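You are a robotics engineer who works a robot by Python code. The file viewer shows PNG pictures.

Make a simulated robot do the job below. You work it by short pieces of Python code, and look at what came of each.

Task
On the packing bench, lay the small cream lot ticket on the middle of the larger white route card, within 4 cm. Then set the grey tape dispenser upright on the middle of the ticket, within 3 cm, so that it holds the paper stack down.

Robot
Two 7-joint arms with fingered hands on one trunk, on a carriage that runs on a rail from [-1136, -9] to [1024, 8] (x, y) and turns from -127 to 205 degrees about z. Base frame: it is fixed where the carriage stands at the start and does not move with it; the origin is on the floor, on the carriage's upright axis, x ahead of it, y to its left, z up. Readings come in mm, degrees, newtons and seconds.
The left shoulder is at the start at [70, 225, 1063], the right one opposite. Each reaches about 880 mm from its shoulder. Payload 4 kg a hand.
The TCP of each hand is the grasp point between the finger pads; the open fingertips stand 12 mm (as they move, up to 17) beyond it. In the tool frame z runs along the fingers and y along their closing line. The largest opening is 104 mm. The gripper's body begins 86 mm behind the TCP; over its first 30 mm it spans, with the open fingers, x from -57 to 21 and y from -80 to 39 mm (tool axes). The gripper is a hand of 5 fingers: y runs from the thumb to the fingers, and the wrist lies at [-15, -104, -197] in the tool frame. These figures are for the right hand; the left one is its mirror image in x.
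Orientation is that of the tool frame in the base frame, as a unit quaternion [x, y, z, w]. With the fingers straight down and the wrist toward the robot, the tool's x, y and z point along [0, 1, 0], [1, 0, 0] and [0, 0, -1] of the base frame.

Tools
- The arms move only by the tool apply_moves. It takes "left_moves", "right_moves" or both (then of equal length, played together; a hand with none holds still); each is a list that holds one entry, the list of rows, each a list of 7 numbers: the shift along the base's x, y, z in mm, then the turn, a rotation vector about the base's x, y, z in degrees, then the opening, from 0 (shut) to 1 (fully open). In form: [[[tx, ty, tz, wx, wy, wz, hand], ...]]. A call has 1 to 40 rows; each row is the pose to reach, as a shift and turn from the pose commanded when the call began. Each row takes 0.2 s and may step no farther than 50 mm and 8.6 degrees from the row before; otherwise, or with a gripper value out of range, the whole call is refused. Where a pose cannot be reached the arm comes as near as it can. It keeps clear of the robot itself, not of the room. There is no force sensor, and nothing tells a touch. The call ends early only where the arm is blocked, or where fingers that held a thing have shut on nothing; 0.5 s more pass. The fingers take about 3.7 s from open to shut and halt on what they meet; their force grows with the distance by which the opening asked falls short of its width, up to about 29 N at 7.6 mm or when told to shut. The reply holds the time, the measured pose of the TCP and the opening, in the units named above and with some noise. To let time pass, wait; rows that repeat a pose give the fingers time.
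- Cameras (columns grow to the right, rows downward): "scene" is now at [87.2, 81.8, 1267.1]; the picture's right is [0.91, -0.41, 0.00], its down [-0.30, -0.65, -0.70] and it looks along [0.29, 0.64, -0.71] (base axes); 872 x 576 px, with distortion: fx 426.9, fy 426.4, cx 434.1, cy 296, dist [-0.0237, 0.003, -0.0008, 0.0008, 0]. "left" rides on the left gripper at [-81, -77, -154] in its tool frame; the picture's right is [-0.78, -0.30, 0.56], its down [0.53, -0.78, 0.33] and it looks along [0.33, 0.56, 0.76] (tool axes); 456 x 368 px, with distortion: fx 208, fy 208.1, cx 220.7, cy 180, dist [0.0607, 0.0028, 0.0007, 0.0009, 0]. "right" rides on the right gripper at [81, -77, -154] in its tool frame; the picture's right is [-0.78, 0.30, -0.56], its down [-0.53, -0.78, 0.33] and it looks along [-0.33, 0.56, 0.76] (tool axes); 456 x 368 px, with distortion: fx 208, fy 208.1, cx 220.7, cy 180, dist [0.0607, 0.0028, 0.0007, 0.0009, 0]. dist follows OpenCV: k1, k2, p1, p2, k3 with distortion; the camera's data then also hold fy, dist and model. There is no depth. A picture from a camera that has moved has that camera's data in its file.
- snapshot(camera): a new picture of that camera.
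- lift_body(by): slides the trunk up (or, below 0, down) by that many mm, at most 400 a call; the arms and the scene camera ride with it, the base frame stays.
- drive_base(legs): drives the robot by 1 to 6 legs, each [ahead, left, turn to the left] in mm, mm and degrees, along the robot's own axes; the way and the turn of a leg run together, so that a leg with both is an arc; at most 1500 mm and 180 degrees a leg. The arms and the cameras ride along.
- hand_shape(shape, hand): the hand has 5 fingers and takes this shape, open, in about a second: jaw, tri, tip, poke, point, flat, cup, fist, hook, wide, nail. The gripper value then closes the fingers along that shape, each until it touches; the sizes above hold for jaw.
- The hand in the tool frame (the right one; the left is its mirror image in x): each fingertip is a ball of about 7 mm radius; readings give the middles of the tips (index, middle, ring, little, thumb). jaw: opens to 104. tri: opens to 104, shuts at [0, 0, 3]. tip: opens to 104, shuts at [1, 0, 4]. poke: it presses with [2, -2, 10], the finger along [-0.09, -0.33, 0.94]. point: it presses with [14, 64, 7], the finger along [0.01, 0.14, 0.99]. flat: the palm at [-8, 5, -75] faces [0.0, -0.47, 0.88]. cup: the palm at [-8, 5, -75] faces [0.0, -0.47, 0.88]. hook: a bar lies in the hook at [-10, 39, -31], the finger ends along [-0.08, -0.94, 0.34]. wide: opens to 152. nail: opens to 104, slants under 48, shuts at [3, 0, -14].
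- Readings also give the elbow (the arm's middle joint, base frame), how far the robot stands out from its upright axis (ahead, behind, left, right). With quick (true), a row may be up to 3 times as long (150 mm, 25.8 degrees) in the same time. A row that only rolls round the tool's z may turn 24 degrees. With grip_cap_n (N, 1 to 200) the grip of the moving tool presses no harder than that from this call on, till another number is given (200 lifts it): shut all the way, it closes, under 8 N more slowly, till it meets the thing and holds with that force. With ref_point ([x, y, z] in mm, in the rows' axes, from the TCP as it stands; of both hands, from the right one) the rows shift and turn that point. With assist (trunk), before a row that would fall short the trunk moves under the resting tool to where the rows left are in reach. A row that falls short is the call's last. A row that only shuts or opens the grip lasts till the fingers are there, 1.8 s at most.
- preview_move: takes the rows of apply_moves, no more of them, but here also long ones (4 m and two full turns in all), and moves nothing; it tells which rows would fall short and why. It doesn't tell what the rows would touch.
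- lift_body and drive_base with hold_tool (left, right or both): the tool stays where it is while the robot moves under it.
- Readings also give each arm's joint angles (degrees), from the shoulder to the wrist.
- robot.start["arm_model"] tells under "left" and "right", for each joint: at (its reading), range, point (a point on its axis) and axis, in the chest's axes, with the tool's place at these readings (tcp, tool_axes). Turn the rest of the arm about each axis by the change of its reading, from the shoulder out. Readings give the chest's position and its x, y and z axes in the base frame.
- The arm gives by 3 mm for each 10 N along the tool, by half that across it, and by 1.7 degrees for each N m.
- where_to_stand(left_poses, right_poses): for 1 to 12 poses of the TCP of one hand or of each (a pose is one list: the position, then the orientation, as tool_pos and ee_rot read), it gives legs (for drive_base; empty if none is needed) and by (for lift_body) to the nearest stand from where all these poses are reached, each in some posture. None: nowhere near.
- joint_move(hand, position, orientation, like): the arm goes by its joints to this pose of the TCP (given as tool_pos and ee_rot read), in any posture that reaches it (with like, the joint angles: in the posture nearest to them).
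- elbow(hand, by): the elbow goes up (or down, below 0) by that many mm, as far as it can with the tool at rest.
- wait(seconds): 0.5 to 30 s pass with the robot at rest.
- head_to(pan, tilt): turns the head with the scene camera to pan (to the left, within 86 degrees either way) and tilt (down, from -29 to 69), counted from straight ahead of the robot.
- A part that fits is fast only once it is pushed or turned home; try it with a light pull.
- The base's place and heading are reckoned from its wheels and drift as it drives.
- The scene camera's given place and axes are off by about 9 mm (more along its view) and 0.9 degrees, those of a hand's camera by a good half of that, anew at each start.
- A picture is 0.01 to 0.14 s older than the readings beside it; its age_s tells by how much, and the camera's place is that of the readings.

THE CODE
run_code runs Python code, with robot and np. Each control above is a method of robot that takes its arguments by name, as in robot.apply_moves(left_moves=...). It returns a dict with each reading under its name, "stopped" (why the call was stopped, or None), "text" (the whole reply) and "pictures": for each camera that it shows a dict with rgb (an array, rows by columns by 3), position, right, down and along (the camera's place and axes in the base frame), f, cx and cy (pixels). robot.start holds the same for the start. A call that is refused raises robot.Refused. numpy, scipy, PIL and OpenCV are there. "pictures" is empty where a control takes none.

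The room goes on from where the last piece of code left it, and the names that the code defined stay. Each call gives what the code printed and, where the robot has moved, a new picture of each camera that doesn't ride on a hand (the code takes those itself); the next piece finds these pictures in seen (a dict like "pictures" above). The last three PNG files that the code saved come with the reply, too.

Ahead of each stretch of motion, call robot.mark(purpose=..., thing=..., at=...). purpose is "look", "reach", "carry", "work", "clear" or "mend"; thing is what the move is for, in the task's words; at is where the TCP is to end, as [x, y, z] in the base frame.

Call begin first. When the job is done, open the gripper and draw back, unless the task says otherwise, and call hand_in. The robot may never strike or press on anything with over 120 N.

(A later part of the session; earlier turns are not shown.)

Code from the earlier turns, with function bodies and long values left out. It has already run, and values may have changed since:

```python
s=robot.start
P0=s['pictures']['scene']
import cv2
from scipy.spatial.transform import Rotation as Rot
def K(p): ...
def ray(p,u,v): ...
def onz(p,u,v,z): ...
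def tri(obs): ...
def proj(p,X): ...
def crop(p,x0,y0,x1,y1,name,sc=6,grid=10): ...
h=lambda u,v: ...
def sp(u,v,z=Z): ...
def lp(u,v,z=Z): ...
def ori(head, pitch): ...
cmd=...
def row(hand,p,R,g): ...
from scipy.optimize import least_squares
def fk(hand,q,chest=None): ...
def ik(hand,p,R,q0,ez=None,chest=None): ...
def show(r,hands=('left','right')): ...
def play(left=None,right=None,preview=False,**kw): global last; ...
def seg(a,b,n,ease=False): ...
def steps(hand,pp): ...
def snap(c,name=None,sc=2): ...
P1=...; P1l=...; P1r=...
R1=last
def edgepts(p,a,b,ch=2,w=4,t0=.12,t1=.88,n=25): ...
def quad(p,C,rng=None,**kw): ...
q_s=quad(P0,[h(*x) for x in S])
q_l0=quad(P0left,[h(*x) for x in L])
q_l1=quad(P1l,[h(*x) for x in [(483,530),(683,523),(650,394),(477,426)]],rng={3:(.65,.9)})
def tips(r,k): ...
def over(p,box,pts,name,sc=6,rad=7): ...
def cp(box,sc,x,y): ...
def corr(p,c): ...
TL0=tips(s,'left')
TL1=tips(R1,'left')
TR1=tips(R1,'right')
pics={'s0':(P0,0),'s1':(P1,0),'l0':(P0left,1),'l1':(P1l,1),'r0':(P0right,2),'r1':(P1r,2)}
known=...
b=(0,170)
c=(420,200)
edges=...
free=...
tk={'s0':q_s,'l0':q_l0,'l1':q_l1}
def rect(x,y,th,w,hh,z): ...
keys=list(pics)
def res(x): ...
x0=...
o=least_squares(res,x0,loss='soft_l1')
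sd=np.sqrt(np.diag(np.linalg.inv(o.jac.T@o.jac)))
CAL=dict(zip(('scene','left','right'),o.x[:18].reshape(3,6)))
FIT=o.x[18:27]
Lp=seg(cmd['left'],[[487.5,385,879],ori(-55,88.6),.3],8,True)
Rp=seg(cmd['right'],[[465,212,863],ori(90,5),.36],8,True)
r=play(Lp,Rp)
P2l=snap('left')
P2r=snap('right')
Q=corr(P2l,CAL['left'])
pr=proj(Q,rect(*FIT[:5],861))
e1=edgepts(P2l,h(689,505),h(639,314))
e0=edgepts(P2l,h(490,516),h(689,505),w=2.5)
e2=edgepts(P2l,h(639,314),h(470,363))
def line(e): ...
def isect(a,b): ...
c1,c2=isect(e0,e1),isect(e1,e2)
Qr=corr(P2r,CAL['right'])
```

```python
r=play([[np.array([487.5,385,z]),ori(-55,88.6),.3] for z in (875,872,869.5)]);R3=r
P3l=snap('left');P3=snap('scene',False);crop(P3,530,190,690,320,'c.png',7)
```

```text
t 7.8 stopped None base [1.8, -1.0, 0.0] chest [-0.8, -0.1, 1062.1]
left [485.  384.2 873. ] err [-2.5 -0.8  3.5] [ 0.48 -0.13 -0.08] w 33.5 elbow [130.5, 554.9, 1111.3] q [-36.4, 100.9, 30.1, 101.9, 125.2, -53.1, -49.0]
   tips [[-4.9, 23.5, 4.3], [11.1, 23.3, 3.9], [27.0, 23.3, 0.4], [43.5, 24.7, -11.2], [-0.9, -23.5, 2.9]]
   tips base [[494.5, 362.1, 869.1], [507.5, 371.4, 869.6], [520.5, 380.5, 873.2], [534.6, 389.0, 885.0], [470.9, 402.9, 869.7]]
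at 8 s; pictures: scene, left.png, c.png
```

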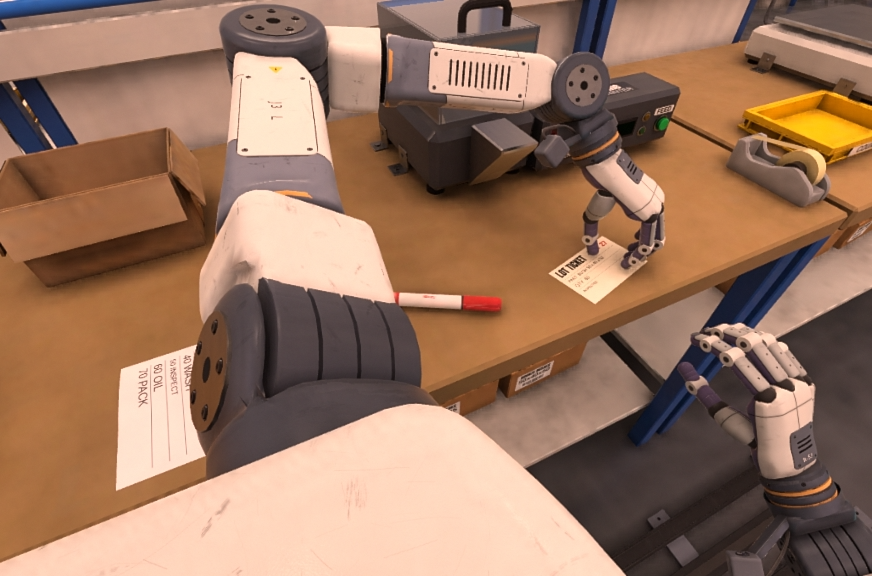

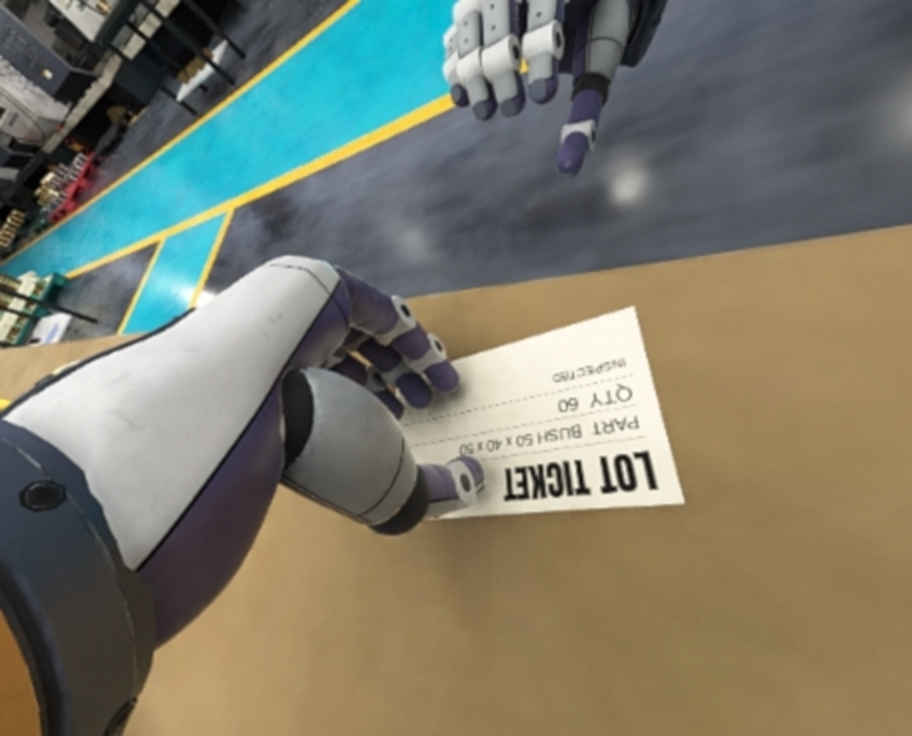

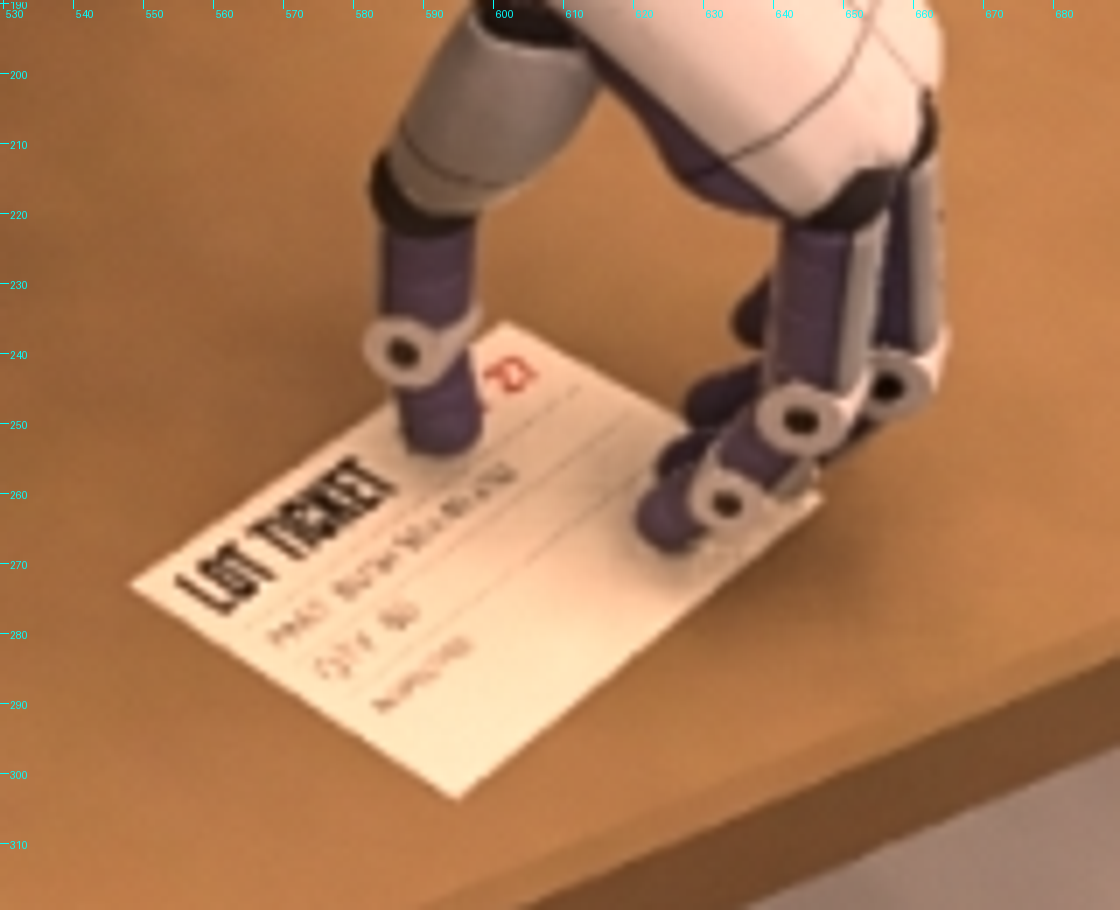

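```python
robot.mark(purpose='work',thing='lot ticket',at=[465,350,870])
drag=seg(cmd['left'],[[465,350,869.5],ori(19.2,88.6),.3],14)
r=play(drag[:8]);R4=r
P4l=snap('left');P4=snap('scene',False);crop(P4,530,200,730,360,'c.png',6)
```

```text
t 9.8 stopped None base [1.8, -1.0, 0.0] chest [-0.6, 0.2, 1062.0]
left [472.7 364.4 872.7] err [-1.94 -0.6   3.2 ] [ 0.15 -0.08 -0.06] w 33.5 elbow [90.5, 565.9, 1069.6] q [-24.2, 91.4, 24.4, 123.3, 74.9, -54.0, 26.5]
   tips [[-4.9, 23.5, 4.3], [11.1, 23.3, 3.9], [27.0, 23.3, 0.4], [43.5, 24.7, -11.2], [-0.4, -23.0, 3.5]]
   tips base [[494.7, 354.5, 869.0], [498.0, 370.1, 869.4], [501.4, 385.6, 873.0], [506.0, 401.5, 884.6], [450.3, 369.0, 868.6]]
at 10 s; pictures: scene, left.png, c.png
```

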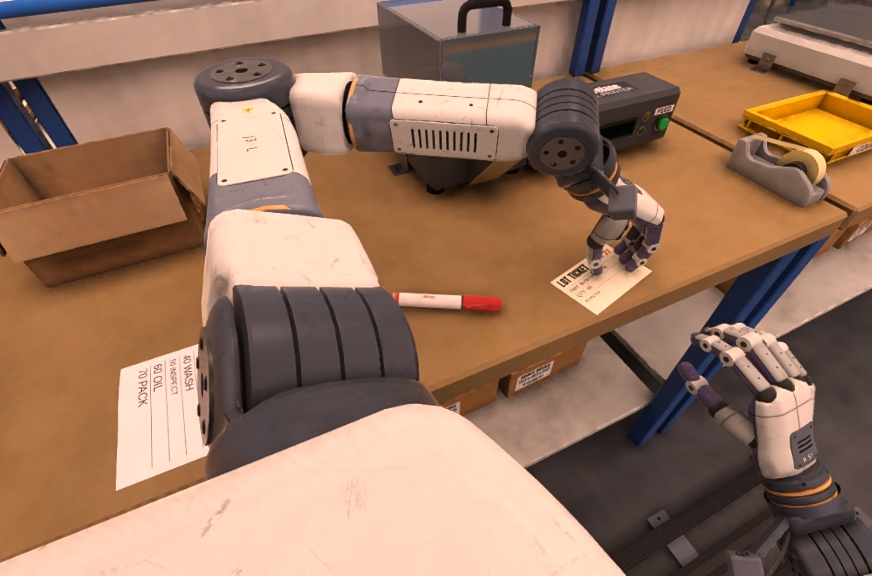

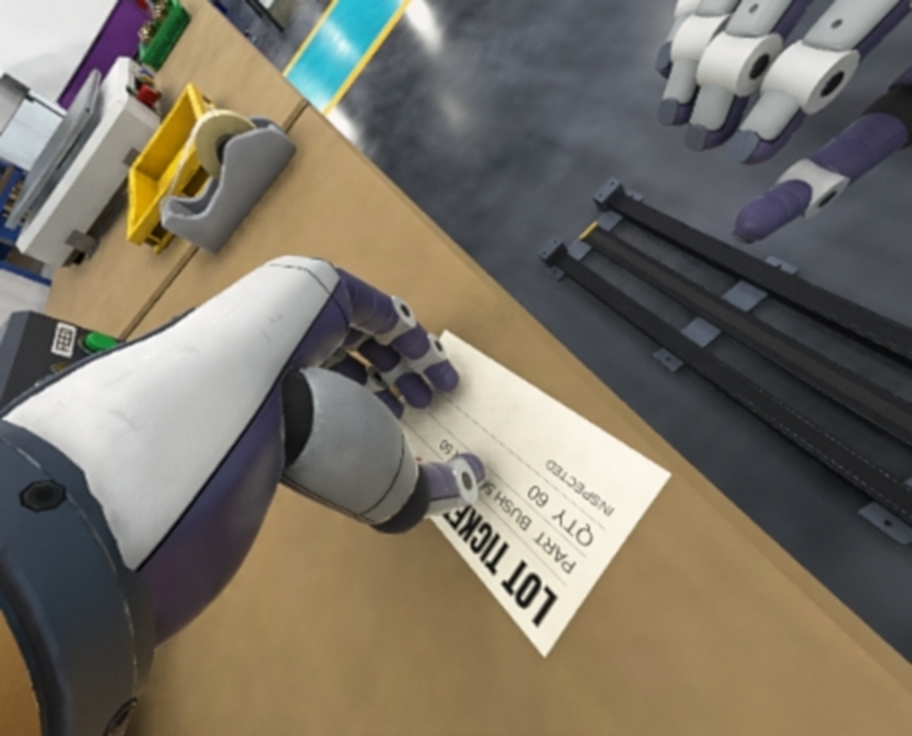

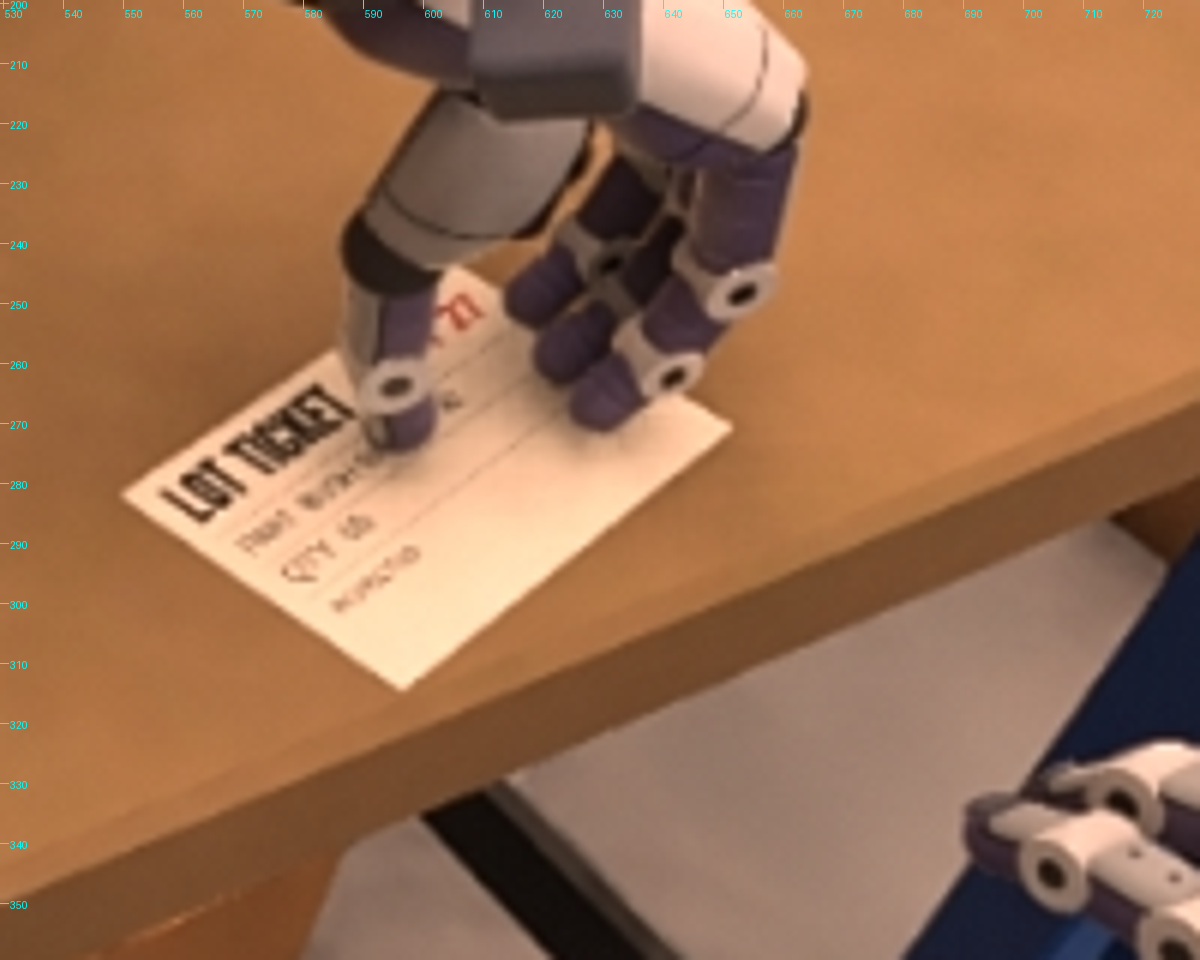

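```python
Z=861.5
def paper(p,cam,C,z=Z,**kw):
    q=quad(p,C,**kw);X=np.array([onz(corr(p,CAL[cam]),*u,z) for u in q]);d=X[0]-X[1]+X[3]-X[2]
    print(X[:,:2].round(1).tolist(),'centre',X.mean(0),'ang',round(np.degrees(np.arctan2(d[1],d[0])),1),'size',np.linalg.norm(d)/2,np.linalg.norm(X[0]-X[3]+X[1]-X[2])/2);return X
b=(530,200)
paper(P0,'scene',q_s)
paper(P4,'scene',[cp(b,6,452,265),cp(b,6,120,494),cp(b,6,402,690),cp(b,6,733,427)],rng={0:(.45,.9),3:(.03,.14)},w=2)
Q=corr(P4l,CAL['left']);print([onz(Q,*h(*u),Z) for u in ((546,657),(671,474),(445,331))])
Q=corr(P3l,CAL['left']);print([onz(Q,*h(*u),Z) for u in ((684,503),(634,306))])
print(onz(corr(P4l,CAL['left']),*h(911,665),857),onz(corr(P4l,CAL['left']),*h(560,340),857))
```

```text
[[515.5, 433.3], [395.8, 393.6], [414.5, 325.4], [535.7, 359.1]] centre [465.37 377.87 861.5 ] ang 16.9 size 125.91473169722559 73.76587874307168
[[513.0, 415.4], [385.8, 383.0], [404.6, 309.6], [525.5, 340.9]] centre [457.2 362.2 861.5] ang 14.4 size 128.04187887479753 75.56443783042256
[array([385.79, 380.97, 861.5 ]), array([404.82, 308.88, 861.5 ]), array([524.6, 340.4, 861.5])]
[array([396.19, 397.79, 861.5 ]), array([416.04, 324.78, 861.5 ])]
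[346.64 301.7  857.  ] [474.31 301.86 857.  ]
at 10 s; pictures: none, as the robot has not moved
```

```python
p=cmd['left'][0]+[0,-40,0]
robot.mark(purpose='work',thing='lot ticket',at=p.tolist())
r=play(seg(cmd['left'],[p,cmd['left'][1],.3],7));R5=r
P5l=snap('left');P5r=snap('right');P5=snap('scene',False);crop(P5,530,200,730,360,'c.png',6)
```

```text
t 11.7 stopped None base [1.8, -1.0, 0.0] chest [-1.2, 0.3, 1065.0]
left [472.7 324.9 872.5] err [-1.94 -0.1   3.  ] [ 0.07  0.01 -0.06] w 32.1 elbow [117.4, 557.5, 1111.6] q [-31.5, 99.6, 27.9, 127.1, 71.0, -49.7, 38.8]
   tips [[-4.9, 23.5, 4.3], [11.1, 23.3, 3.9], [27.0, 23.3, 0.4], [43.5, 24.7, -11.2], [0.3, -23.5, 2.8]]
   tips base [[494.6, 315.0, 868.8], [498.0, 330.6, 869.2], [501.4, 346.1, 872.7], [506.1, 362.0, 884.3], [449.9, 330.3, 869.1]]
at 12 s; pictures: scene, left.png, right.png, c.png
```

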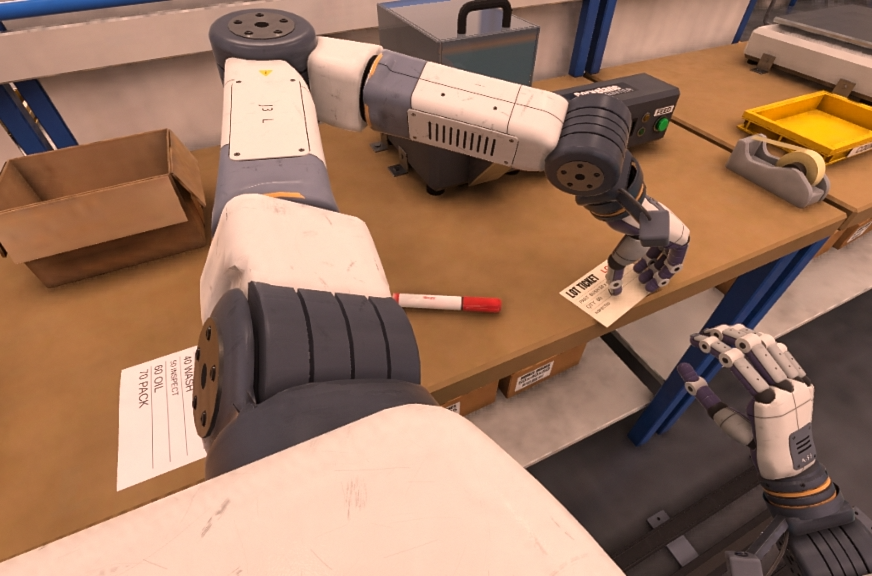

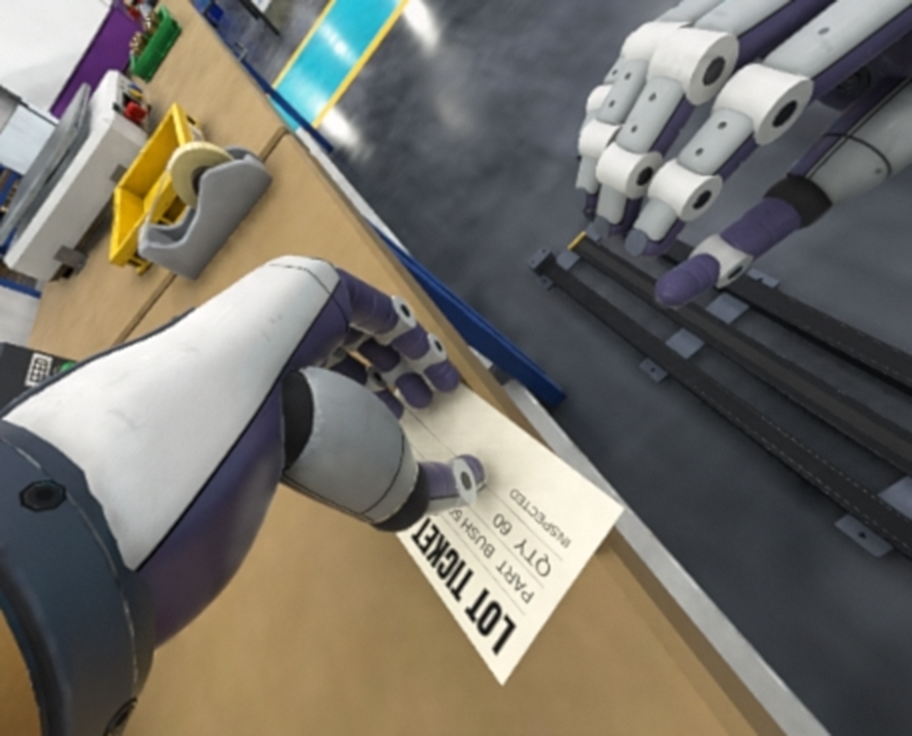

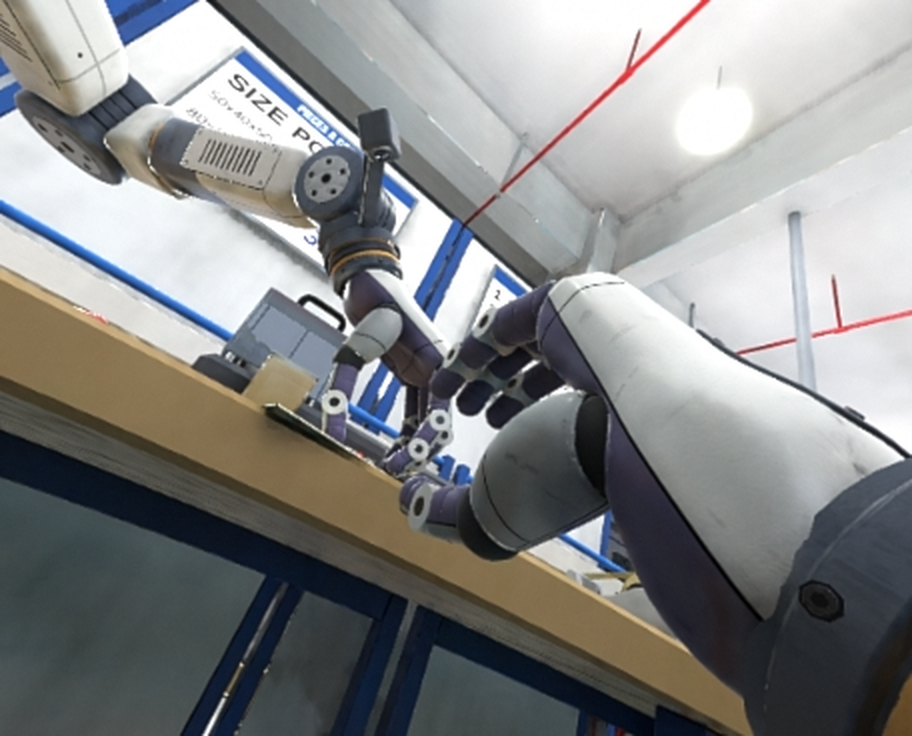

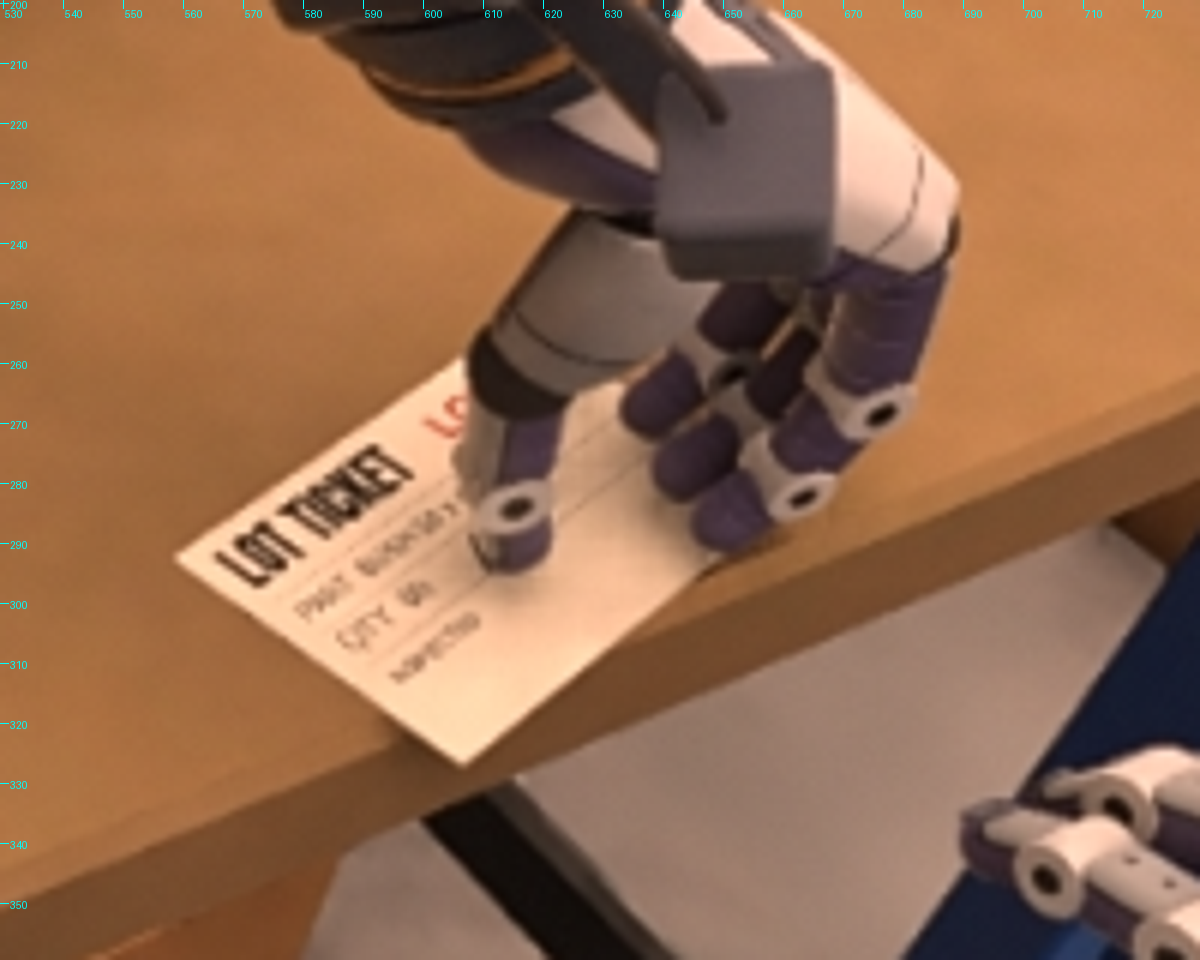

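```python
Q=corr(P5l,CAL['left']);A=[onz(Q,*h(*u),Z) for u in ((503,685),(624,509),(465,386))];print(A)
Q=corr(P5,CAL['scene']);B=[onz(Q,*cp(b,6,*u),Z) for u in ((173,557),(463,768),(465,356),(700,566))];print(B)
for a_,b_ in ((A[1],A[2]),(B[0],B[2]),(B[1],B[3]),(A[1],A[0])): d=b_-a_;print(np.degrees(np.arctan2(d[1],d[0])))
crop(P5r,120,180,230,260,'a.png',12)
Q=corr(P5r,CAL['right'])
print(tri([(Q,*h(264,405)),(corr(P5l,CAL['left']),*h(624,509))]))
```

```text
[array([386.95, 363.43, 861.5 ]), array([405.16, 290.5 , 861.5 ]), array([490.17, 311.23, 861.5 ])]
[array([386.41, 363.35, 861.5 ]), array([403.47, 289.24, 861.5 ]), array([488.44, 388.2 , 861.5 ]), array([488.19, 311.88, 861.5 ])]
13.705024985130596
13.68718764864396
14.960209460893896
104.0216955186737
(array([401.76, 291.19, 858.8 ]), [3.8889242542415445, 3.888924254241712])
at 12 s; pictures: a.png
```

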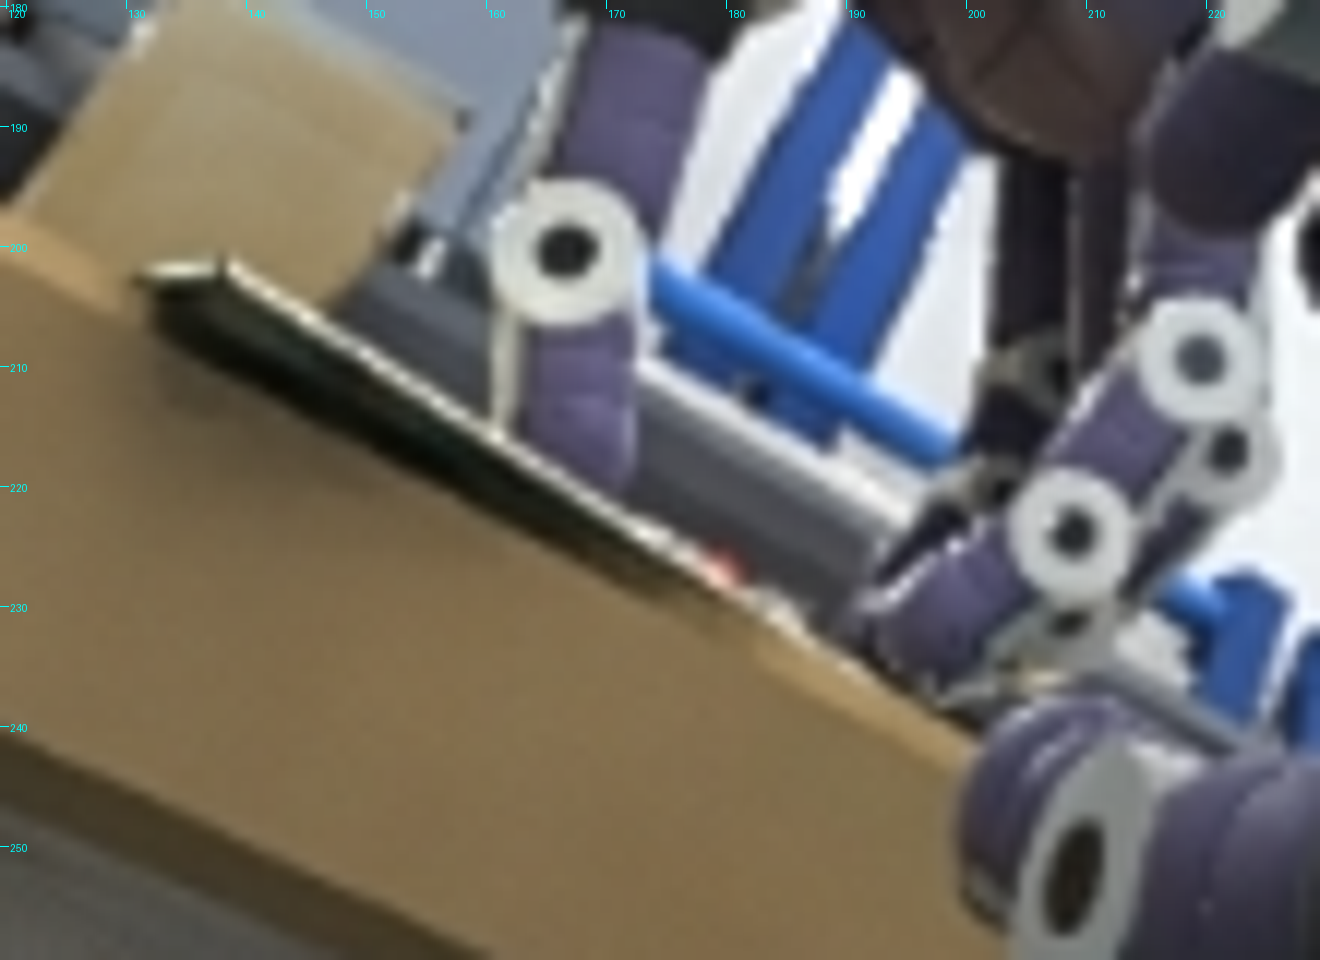

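```python
robot.mark(purpose='work',thing='lot ticket',at=[446,336,868.5])
Rn=ori(3,88.6);c0=cmd['left']
a1=[c0[0]+[0,0,9],c0[1],.3]
a2=[np.array([446,358,880.]),Rn,.3]
path=[a1]+seg([c0[0]+[0,0,14],c0[1],.3],a2,3)+[[np.array([446,358,z]),Rn,.3] for z in (874,870.5,868.5)]
path+=seg(path[-1],[[446,336,868.5],Rn,.3],7)
print(steps('left',path))
r=play(path);R6=r
P6l=snap('left');P6r=snap('right');P6=snap('scene',False);crop(P6,530,200,730,360,'c.png',6)
```

```text
(np.float64(15.061589355805129), np.float64(5.20000000000001))
t 15.0 stopped None base [1.8, -1.0, 0.0] chest [-1.5, 0.1, 1065.1]
left [445.5 335.3 873.8] err [-0.5 -0.7  5.3] [-0.04  0.1  -0.25] w 31.6 elbow [104.7, 561.8, 1087.5] q [-27.1, 94.6, 25.9, 134.6, 60.2, -63.0, 58.2]
   tips [[-4.9, 23.5, 4.3], [11.1, 23.3, 3.9], [27.0, 23.3, 0.4], [43.5, 24.7, -11.2], [0.3, -23.5, 2.8]]
   tips base [[469.3, 331.5, 870.0], [468.3, 347.5, 870.4], [467.5, 363.4, 873.9], [467.8, 379.9, 885.5], [422.1, 334.5, 870.5]]
at 15 s; pictures: scene, left.png, right.png, c.png
```

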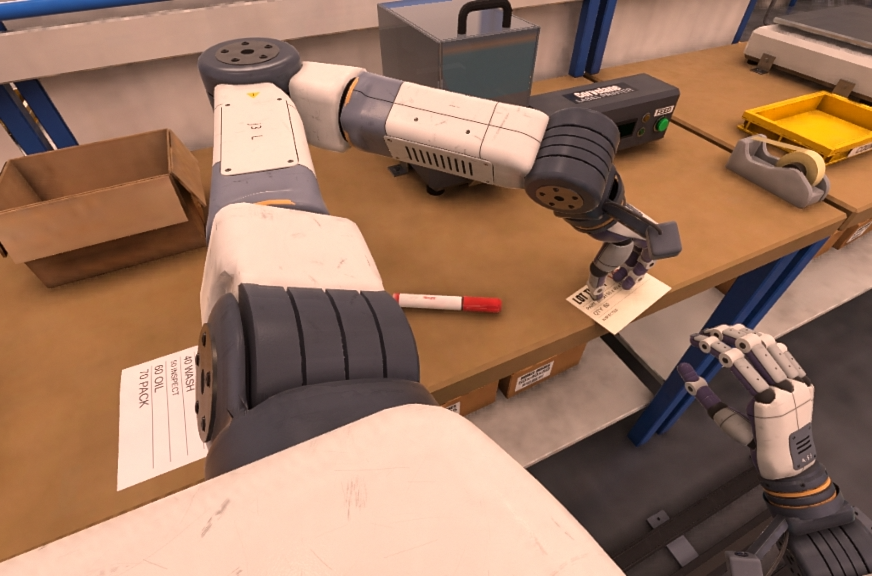

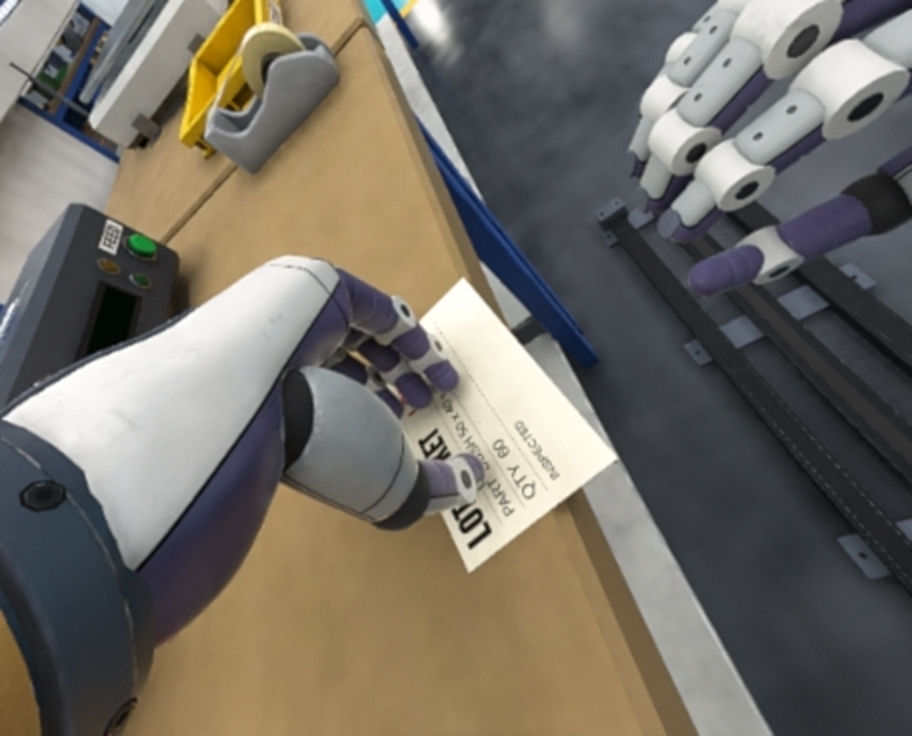

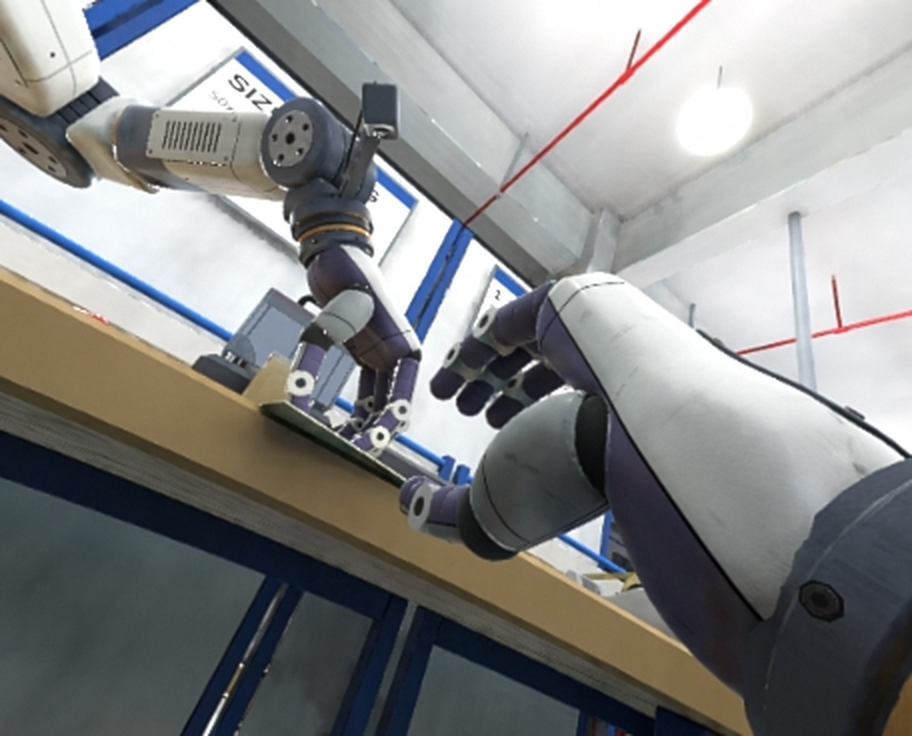

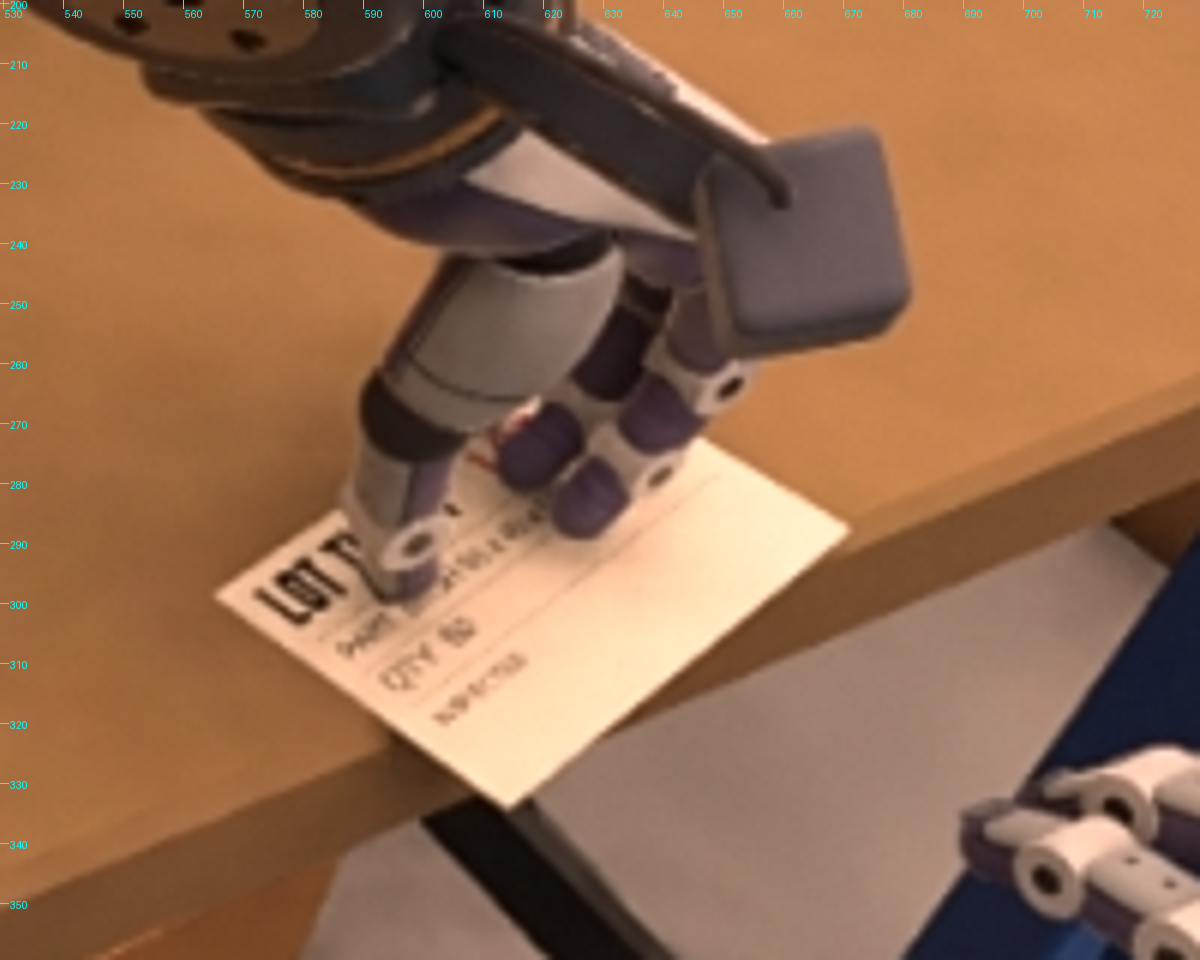

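```python
Q=corr(P6l,CAL['left']);A=[onz(Q,*h(*u),Z) for u in ((470,572),(617,459),(464,279))];print(A,(A[0]+A[2])/2)
print('edge',onz(Q,*h(668,735),856),onz(Q,*h(440,215),856))
Q=corr(P6,CAL['scene']);B=[onz(Q,*cp(b,6,*u),Z) for u in ((213,596),(509,809),(850,529))];print(B,(B[0]+B[2])/2)
print('edge',onz(Q,*cp(b,6,0,895),856),onz(Q,*cp(b,6,1199,400),856))
for a_,b_ in ((A[1],A[2]),(B[1],B[2]),(A[1],A[0])): d=b_-a_;print(np.degrees(np.arctan2(d[1],d[0])))
```

```text
[array([388.4 , 349.53, 861.5 ]), array([405.36, 277.07, 861.5 ]), array([526.21, 305.25, 861.5 ])] [457.3  327.39 861.5 ]
edge [333.1  302.43 856.  ] [591.81 306.   856.  ]
[array([387.15, 350.06, 861.5 ]), array([404.67, 276.92, 861.5 ]), array([526.57, 306.27, 861.5 ])] [456.86 328.17 861.5 ]
edge [304.28 305.63 856.  ] [640.28 305.81 856.  ]
13.12643355566723
13.540637623638668
103.17750695824714
at 15 s; pictures: none, as the robot has not moved
```

```python
Lp=seg(cmd['left'],[[446,321,868.5],Rn,.3],6)
Rp=seg(cmd['right'],[[436,243,862.5],ori(103.3,0),.25],6,True)
txt=play(Lp,Rp,preview=True);print(txt)
print(play(Lp+[Lp[-1]],Rp+[[np.array([429,283.5,862.5]),ori(103.3,0),.25]],preview=True))
if txt.startswith('every'):
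    robot.mark(purpose='work',thing='lot ticket',at=[446,321,868.5])
    r=play(Lp,Rp);R7=r
    P7l=snap('left');P7r=snap('right');P7=snap('scene',False);crop(P7,530,220,730,380,'c.png',6)
```

```text
every row is in reach
left fingertips at the last pose, as now bent (base frame): [[468.0, 315.0, 866.0], [468.0, 332.0, 866.0], [467.0, 348.0, 870.0], [467.0, 364.0, 882.0], [422.0, 319.0, 866.0]]
right fingertips at the last pose, as now bent (base frame): [[431.0, 245.0, 888.0], [448.0, 249.0, 888.0], [464.0, 249.0, 889.0], [483.0, 241.0, 891.0], [437.0, 246.0, 835.0]]
every row is in reach
left fingertips at the last pose, as now bent (base frame): [[468.0, 315.0, 866.0], [468.0, 332.0, 866.0], [467.0, 348.0, 870.0], [467.0, 364.0, 882.0], [422.0, 319.0, 866.0]]
right fingertips at the last pose, as now bent (base frame): [[424.0, 286.0, 888.0], [441.0, 290.0, 888.0], [457.0, 290.0, 889.0], [476.0, 282.0, 891.0], [430.0, 286.0, 835.0]]
t 16.7 stopped None base [1.8, -1.0, 0.0] chest [-1.8, -0.8, 1063.8]
left [445.7 320.2 874.5] err [-0.3 -0.8  6. ] [ 0.05  0.02 -0.24] w 31.7 elbow [118.0, 560.3, 1110.2] q [-28.7, 99.1, 26.1, 135.6, 59.5, -61.3, 63.4]
   tips [[-4.9, 23.5, 4.3], [11.1, 23.3, 3.9], [27.0, 23.3, 0.4], [43.5, 24.7, -11.2], [-0.9, -23.4, 3.3]]
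   tips base [[469.5, 316.4, 870.8], [468.5, 332.4, 871.2], [467.7, 348.3, 874.7], [468.0, 364.8, 886.3], [422.5, 318.2, 870.6]]
right [436.8 243.4 862. ] err [ 0.8  0.4 -0.5] [-0.06 -0.17 -0.15] w 26.1 elbow [355.9, -206.8, 879.5] q [57.7, 0.2, -96.2, 58.7, -148.0, -68.0, -141.7]
   tips [[6.4, 19.8, 4.0], [-10.5, 20.0, 4.3], [-27.3, 21.0, 0.1], [-42.3, 24.0, -11.9], [0.5, -20.8, 2.2]]
   tips base [[429.6, 245.9, 881.8], [446.0, 250.0, 882.0], [463.3, 249.7, 883.1], [480.6, 241.5, 886.1], [435.9, 245.4, 841.2]]
at 17 s; pictures: scene, left.png, right.png, c.png
```

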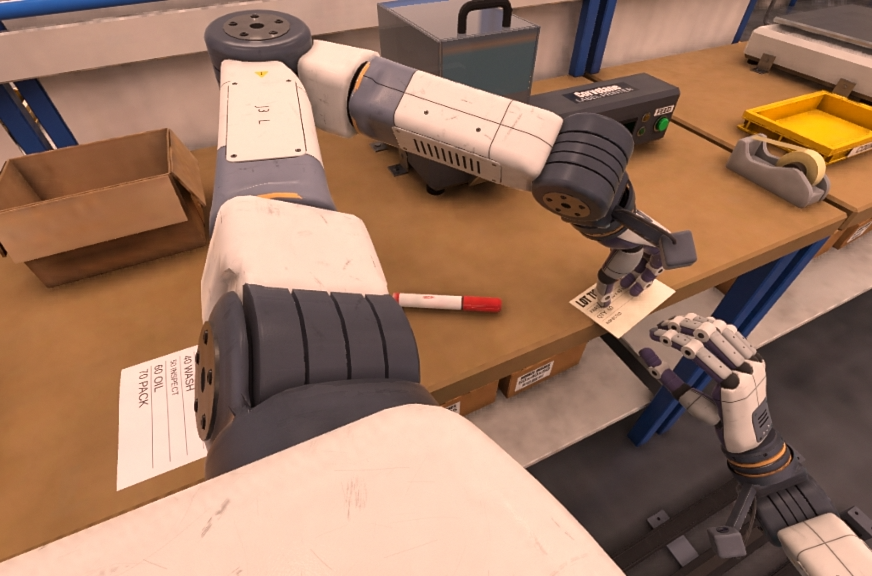

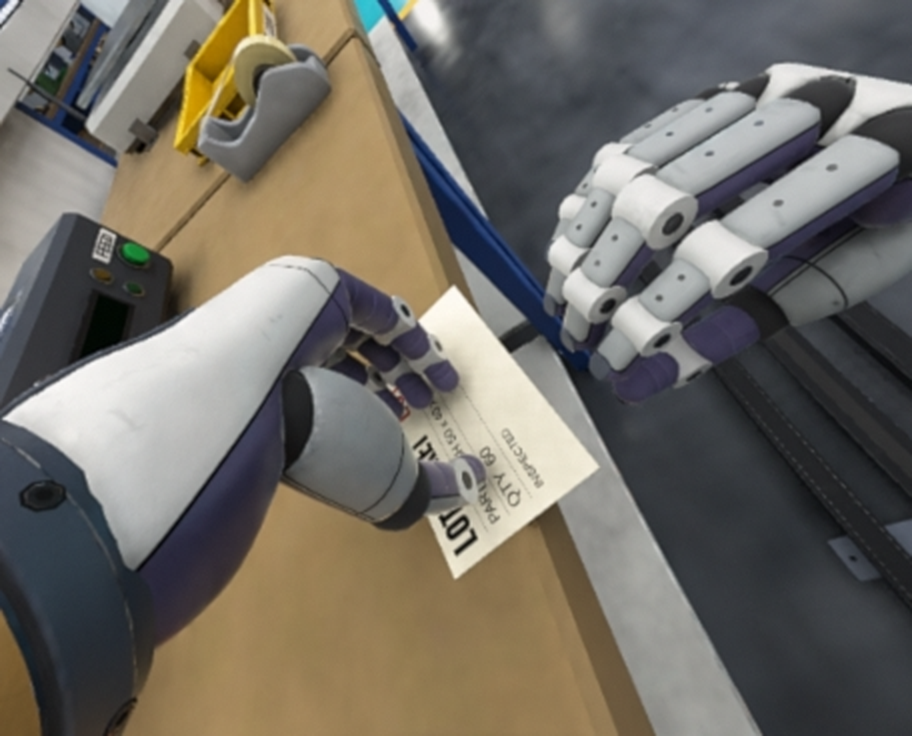

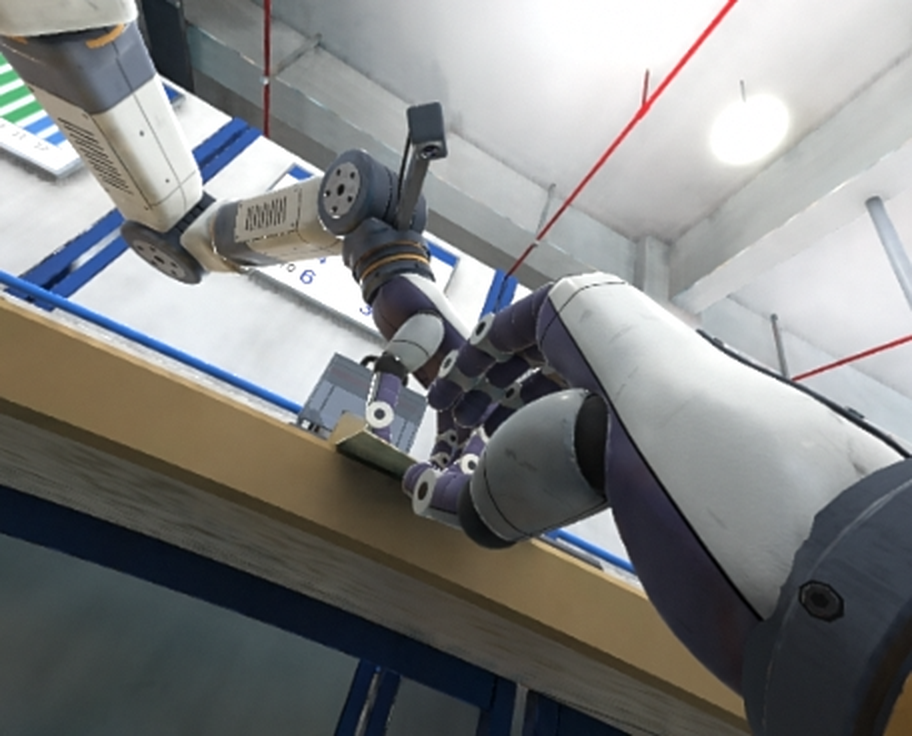

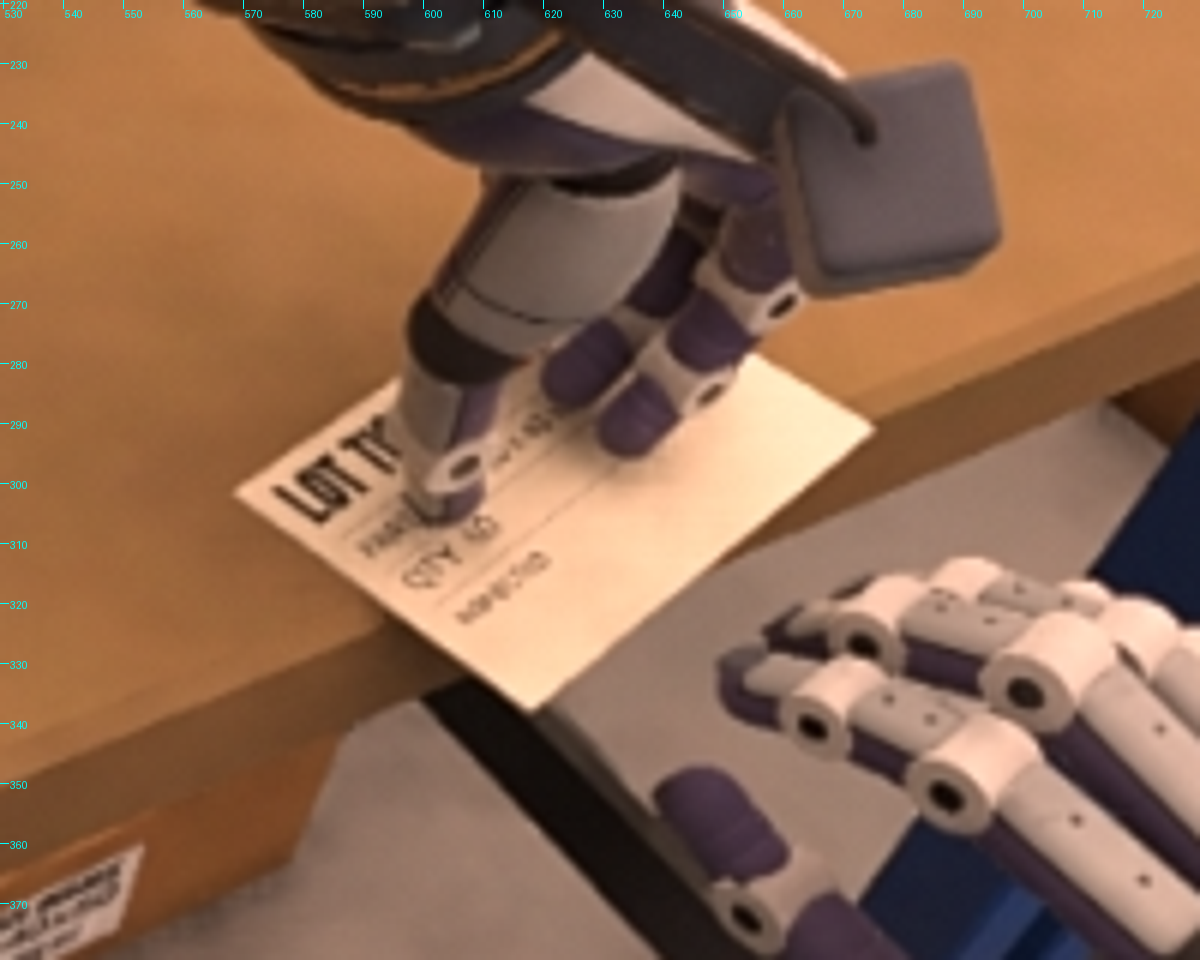

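```python
Z=862
b=(530,220)
Ql=corr(P7l,CAL['left']);A=[onz(Ql,*h(*u),Z) for u in ((455,579),(600,465),(455,285))];print(A,(A[0]+A[2])/2)
print('edge',onz(Ql,*h(617,735),856),onz(Ql,*h(430,225),856))
Qs=corr(P7,CAL['scene']);B=[onz(Qs,*cp(b,6,*u),Z) for u in ((232,494),(531,712),(876,429))];print(B,(B[0]+B[2])/2)
Qr=corr(P7r,CAL['right'])
over(Qr,(130,170,260,280),np.r_[tips(R7,'left'),tips(R7,'right'),[A[1]]],'a.png',9)
over(Qs,(550,250,700,380),np.r_[tips(R7,'left'),tips(R7,'right')],'b.png',7)
print(tri([(Qr,*h(362,430)),(Ql,*h(600,465)),(Qs,*cp(b,6,531,712))]))
```

```text
[array([388.49, 344.37, 862.  ]), array([406.38, 270.15, 862.  ]), array([527.84, 298.39, 862.  ])] [458.17 321.38 862.  ]
edge [334.83 303.99 856.  ] [592.67 302.1  856.  ]
[array([386.65, 343.2 , 862.  ]), array([403.66, 269.94, 862.  ]), array([525.63, 298.56, 862.  ])] [456.14 320.88 862.  ]
(array([405.27, 270.76, 860.1 ]), [1.504953794659233, 1.5805728037368687, 0.11731557866188967])
at 17 s; pictures: a.png, b.png
```

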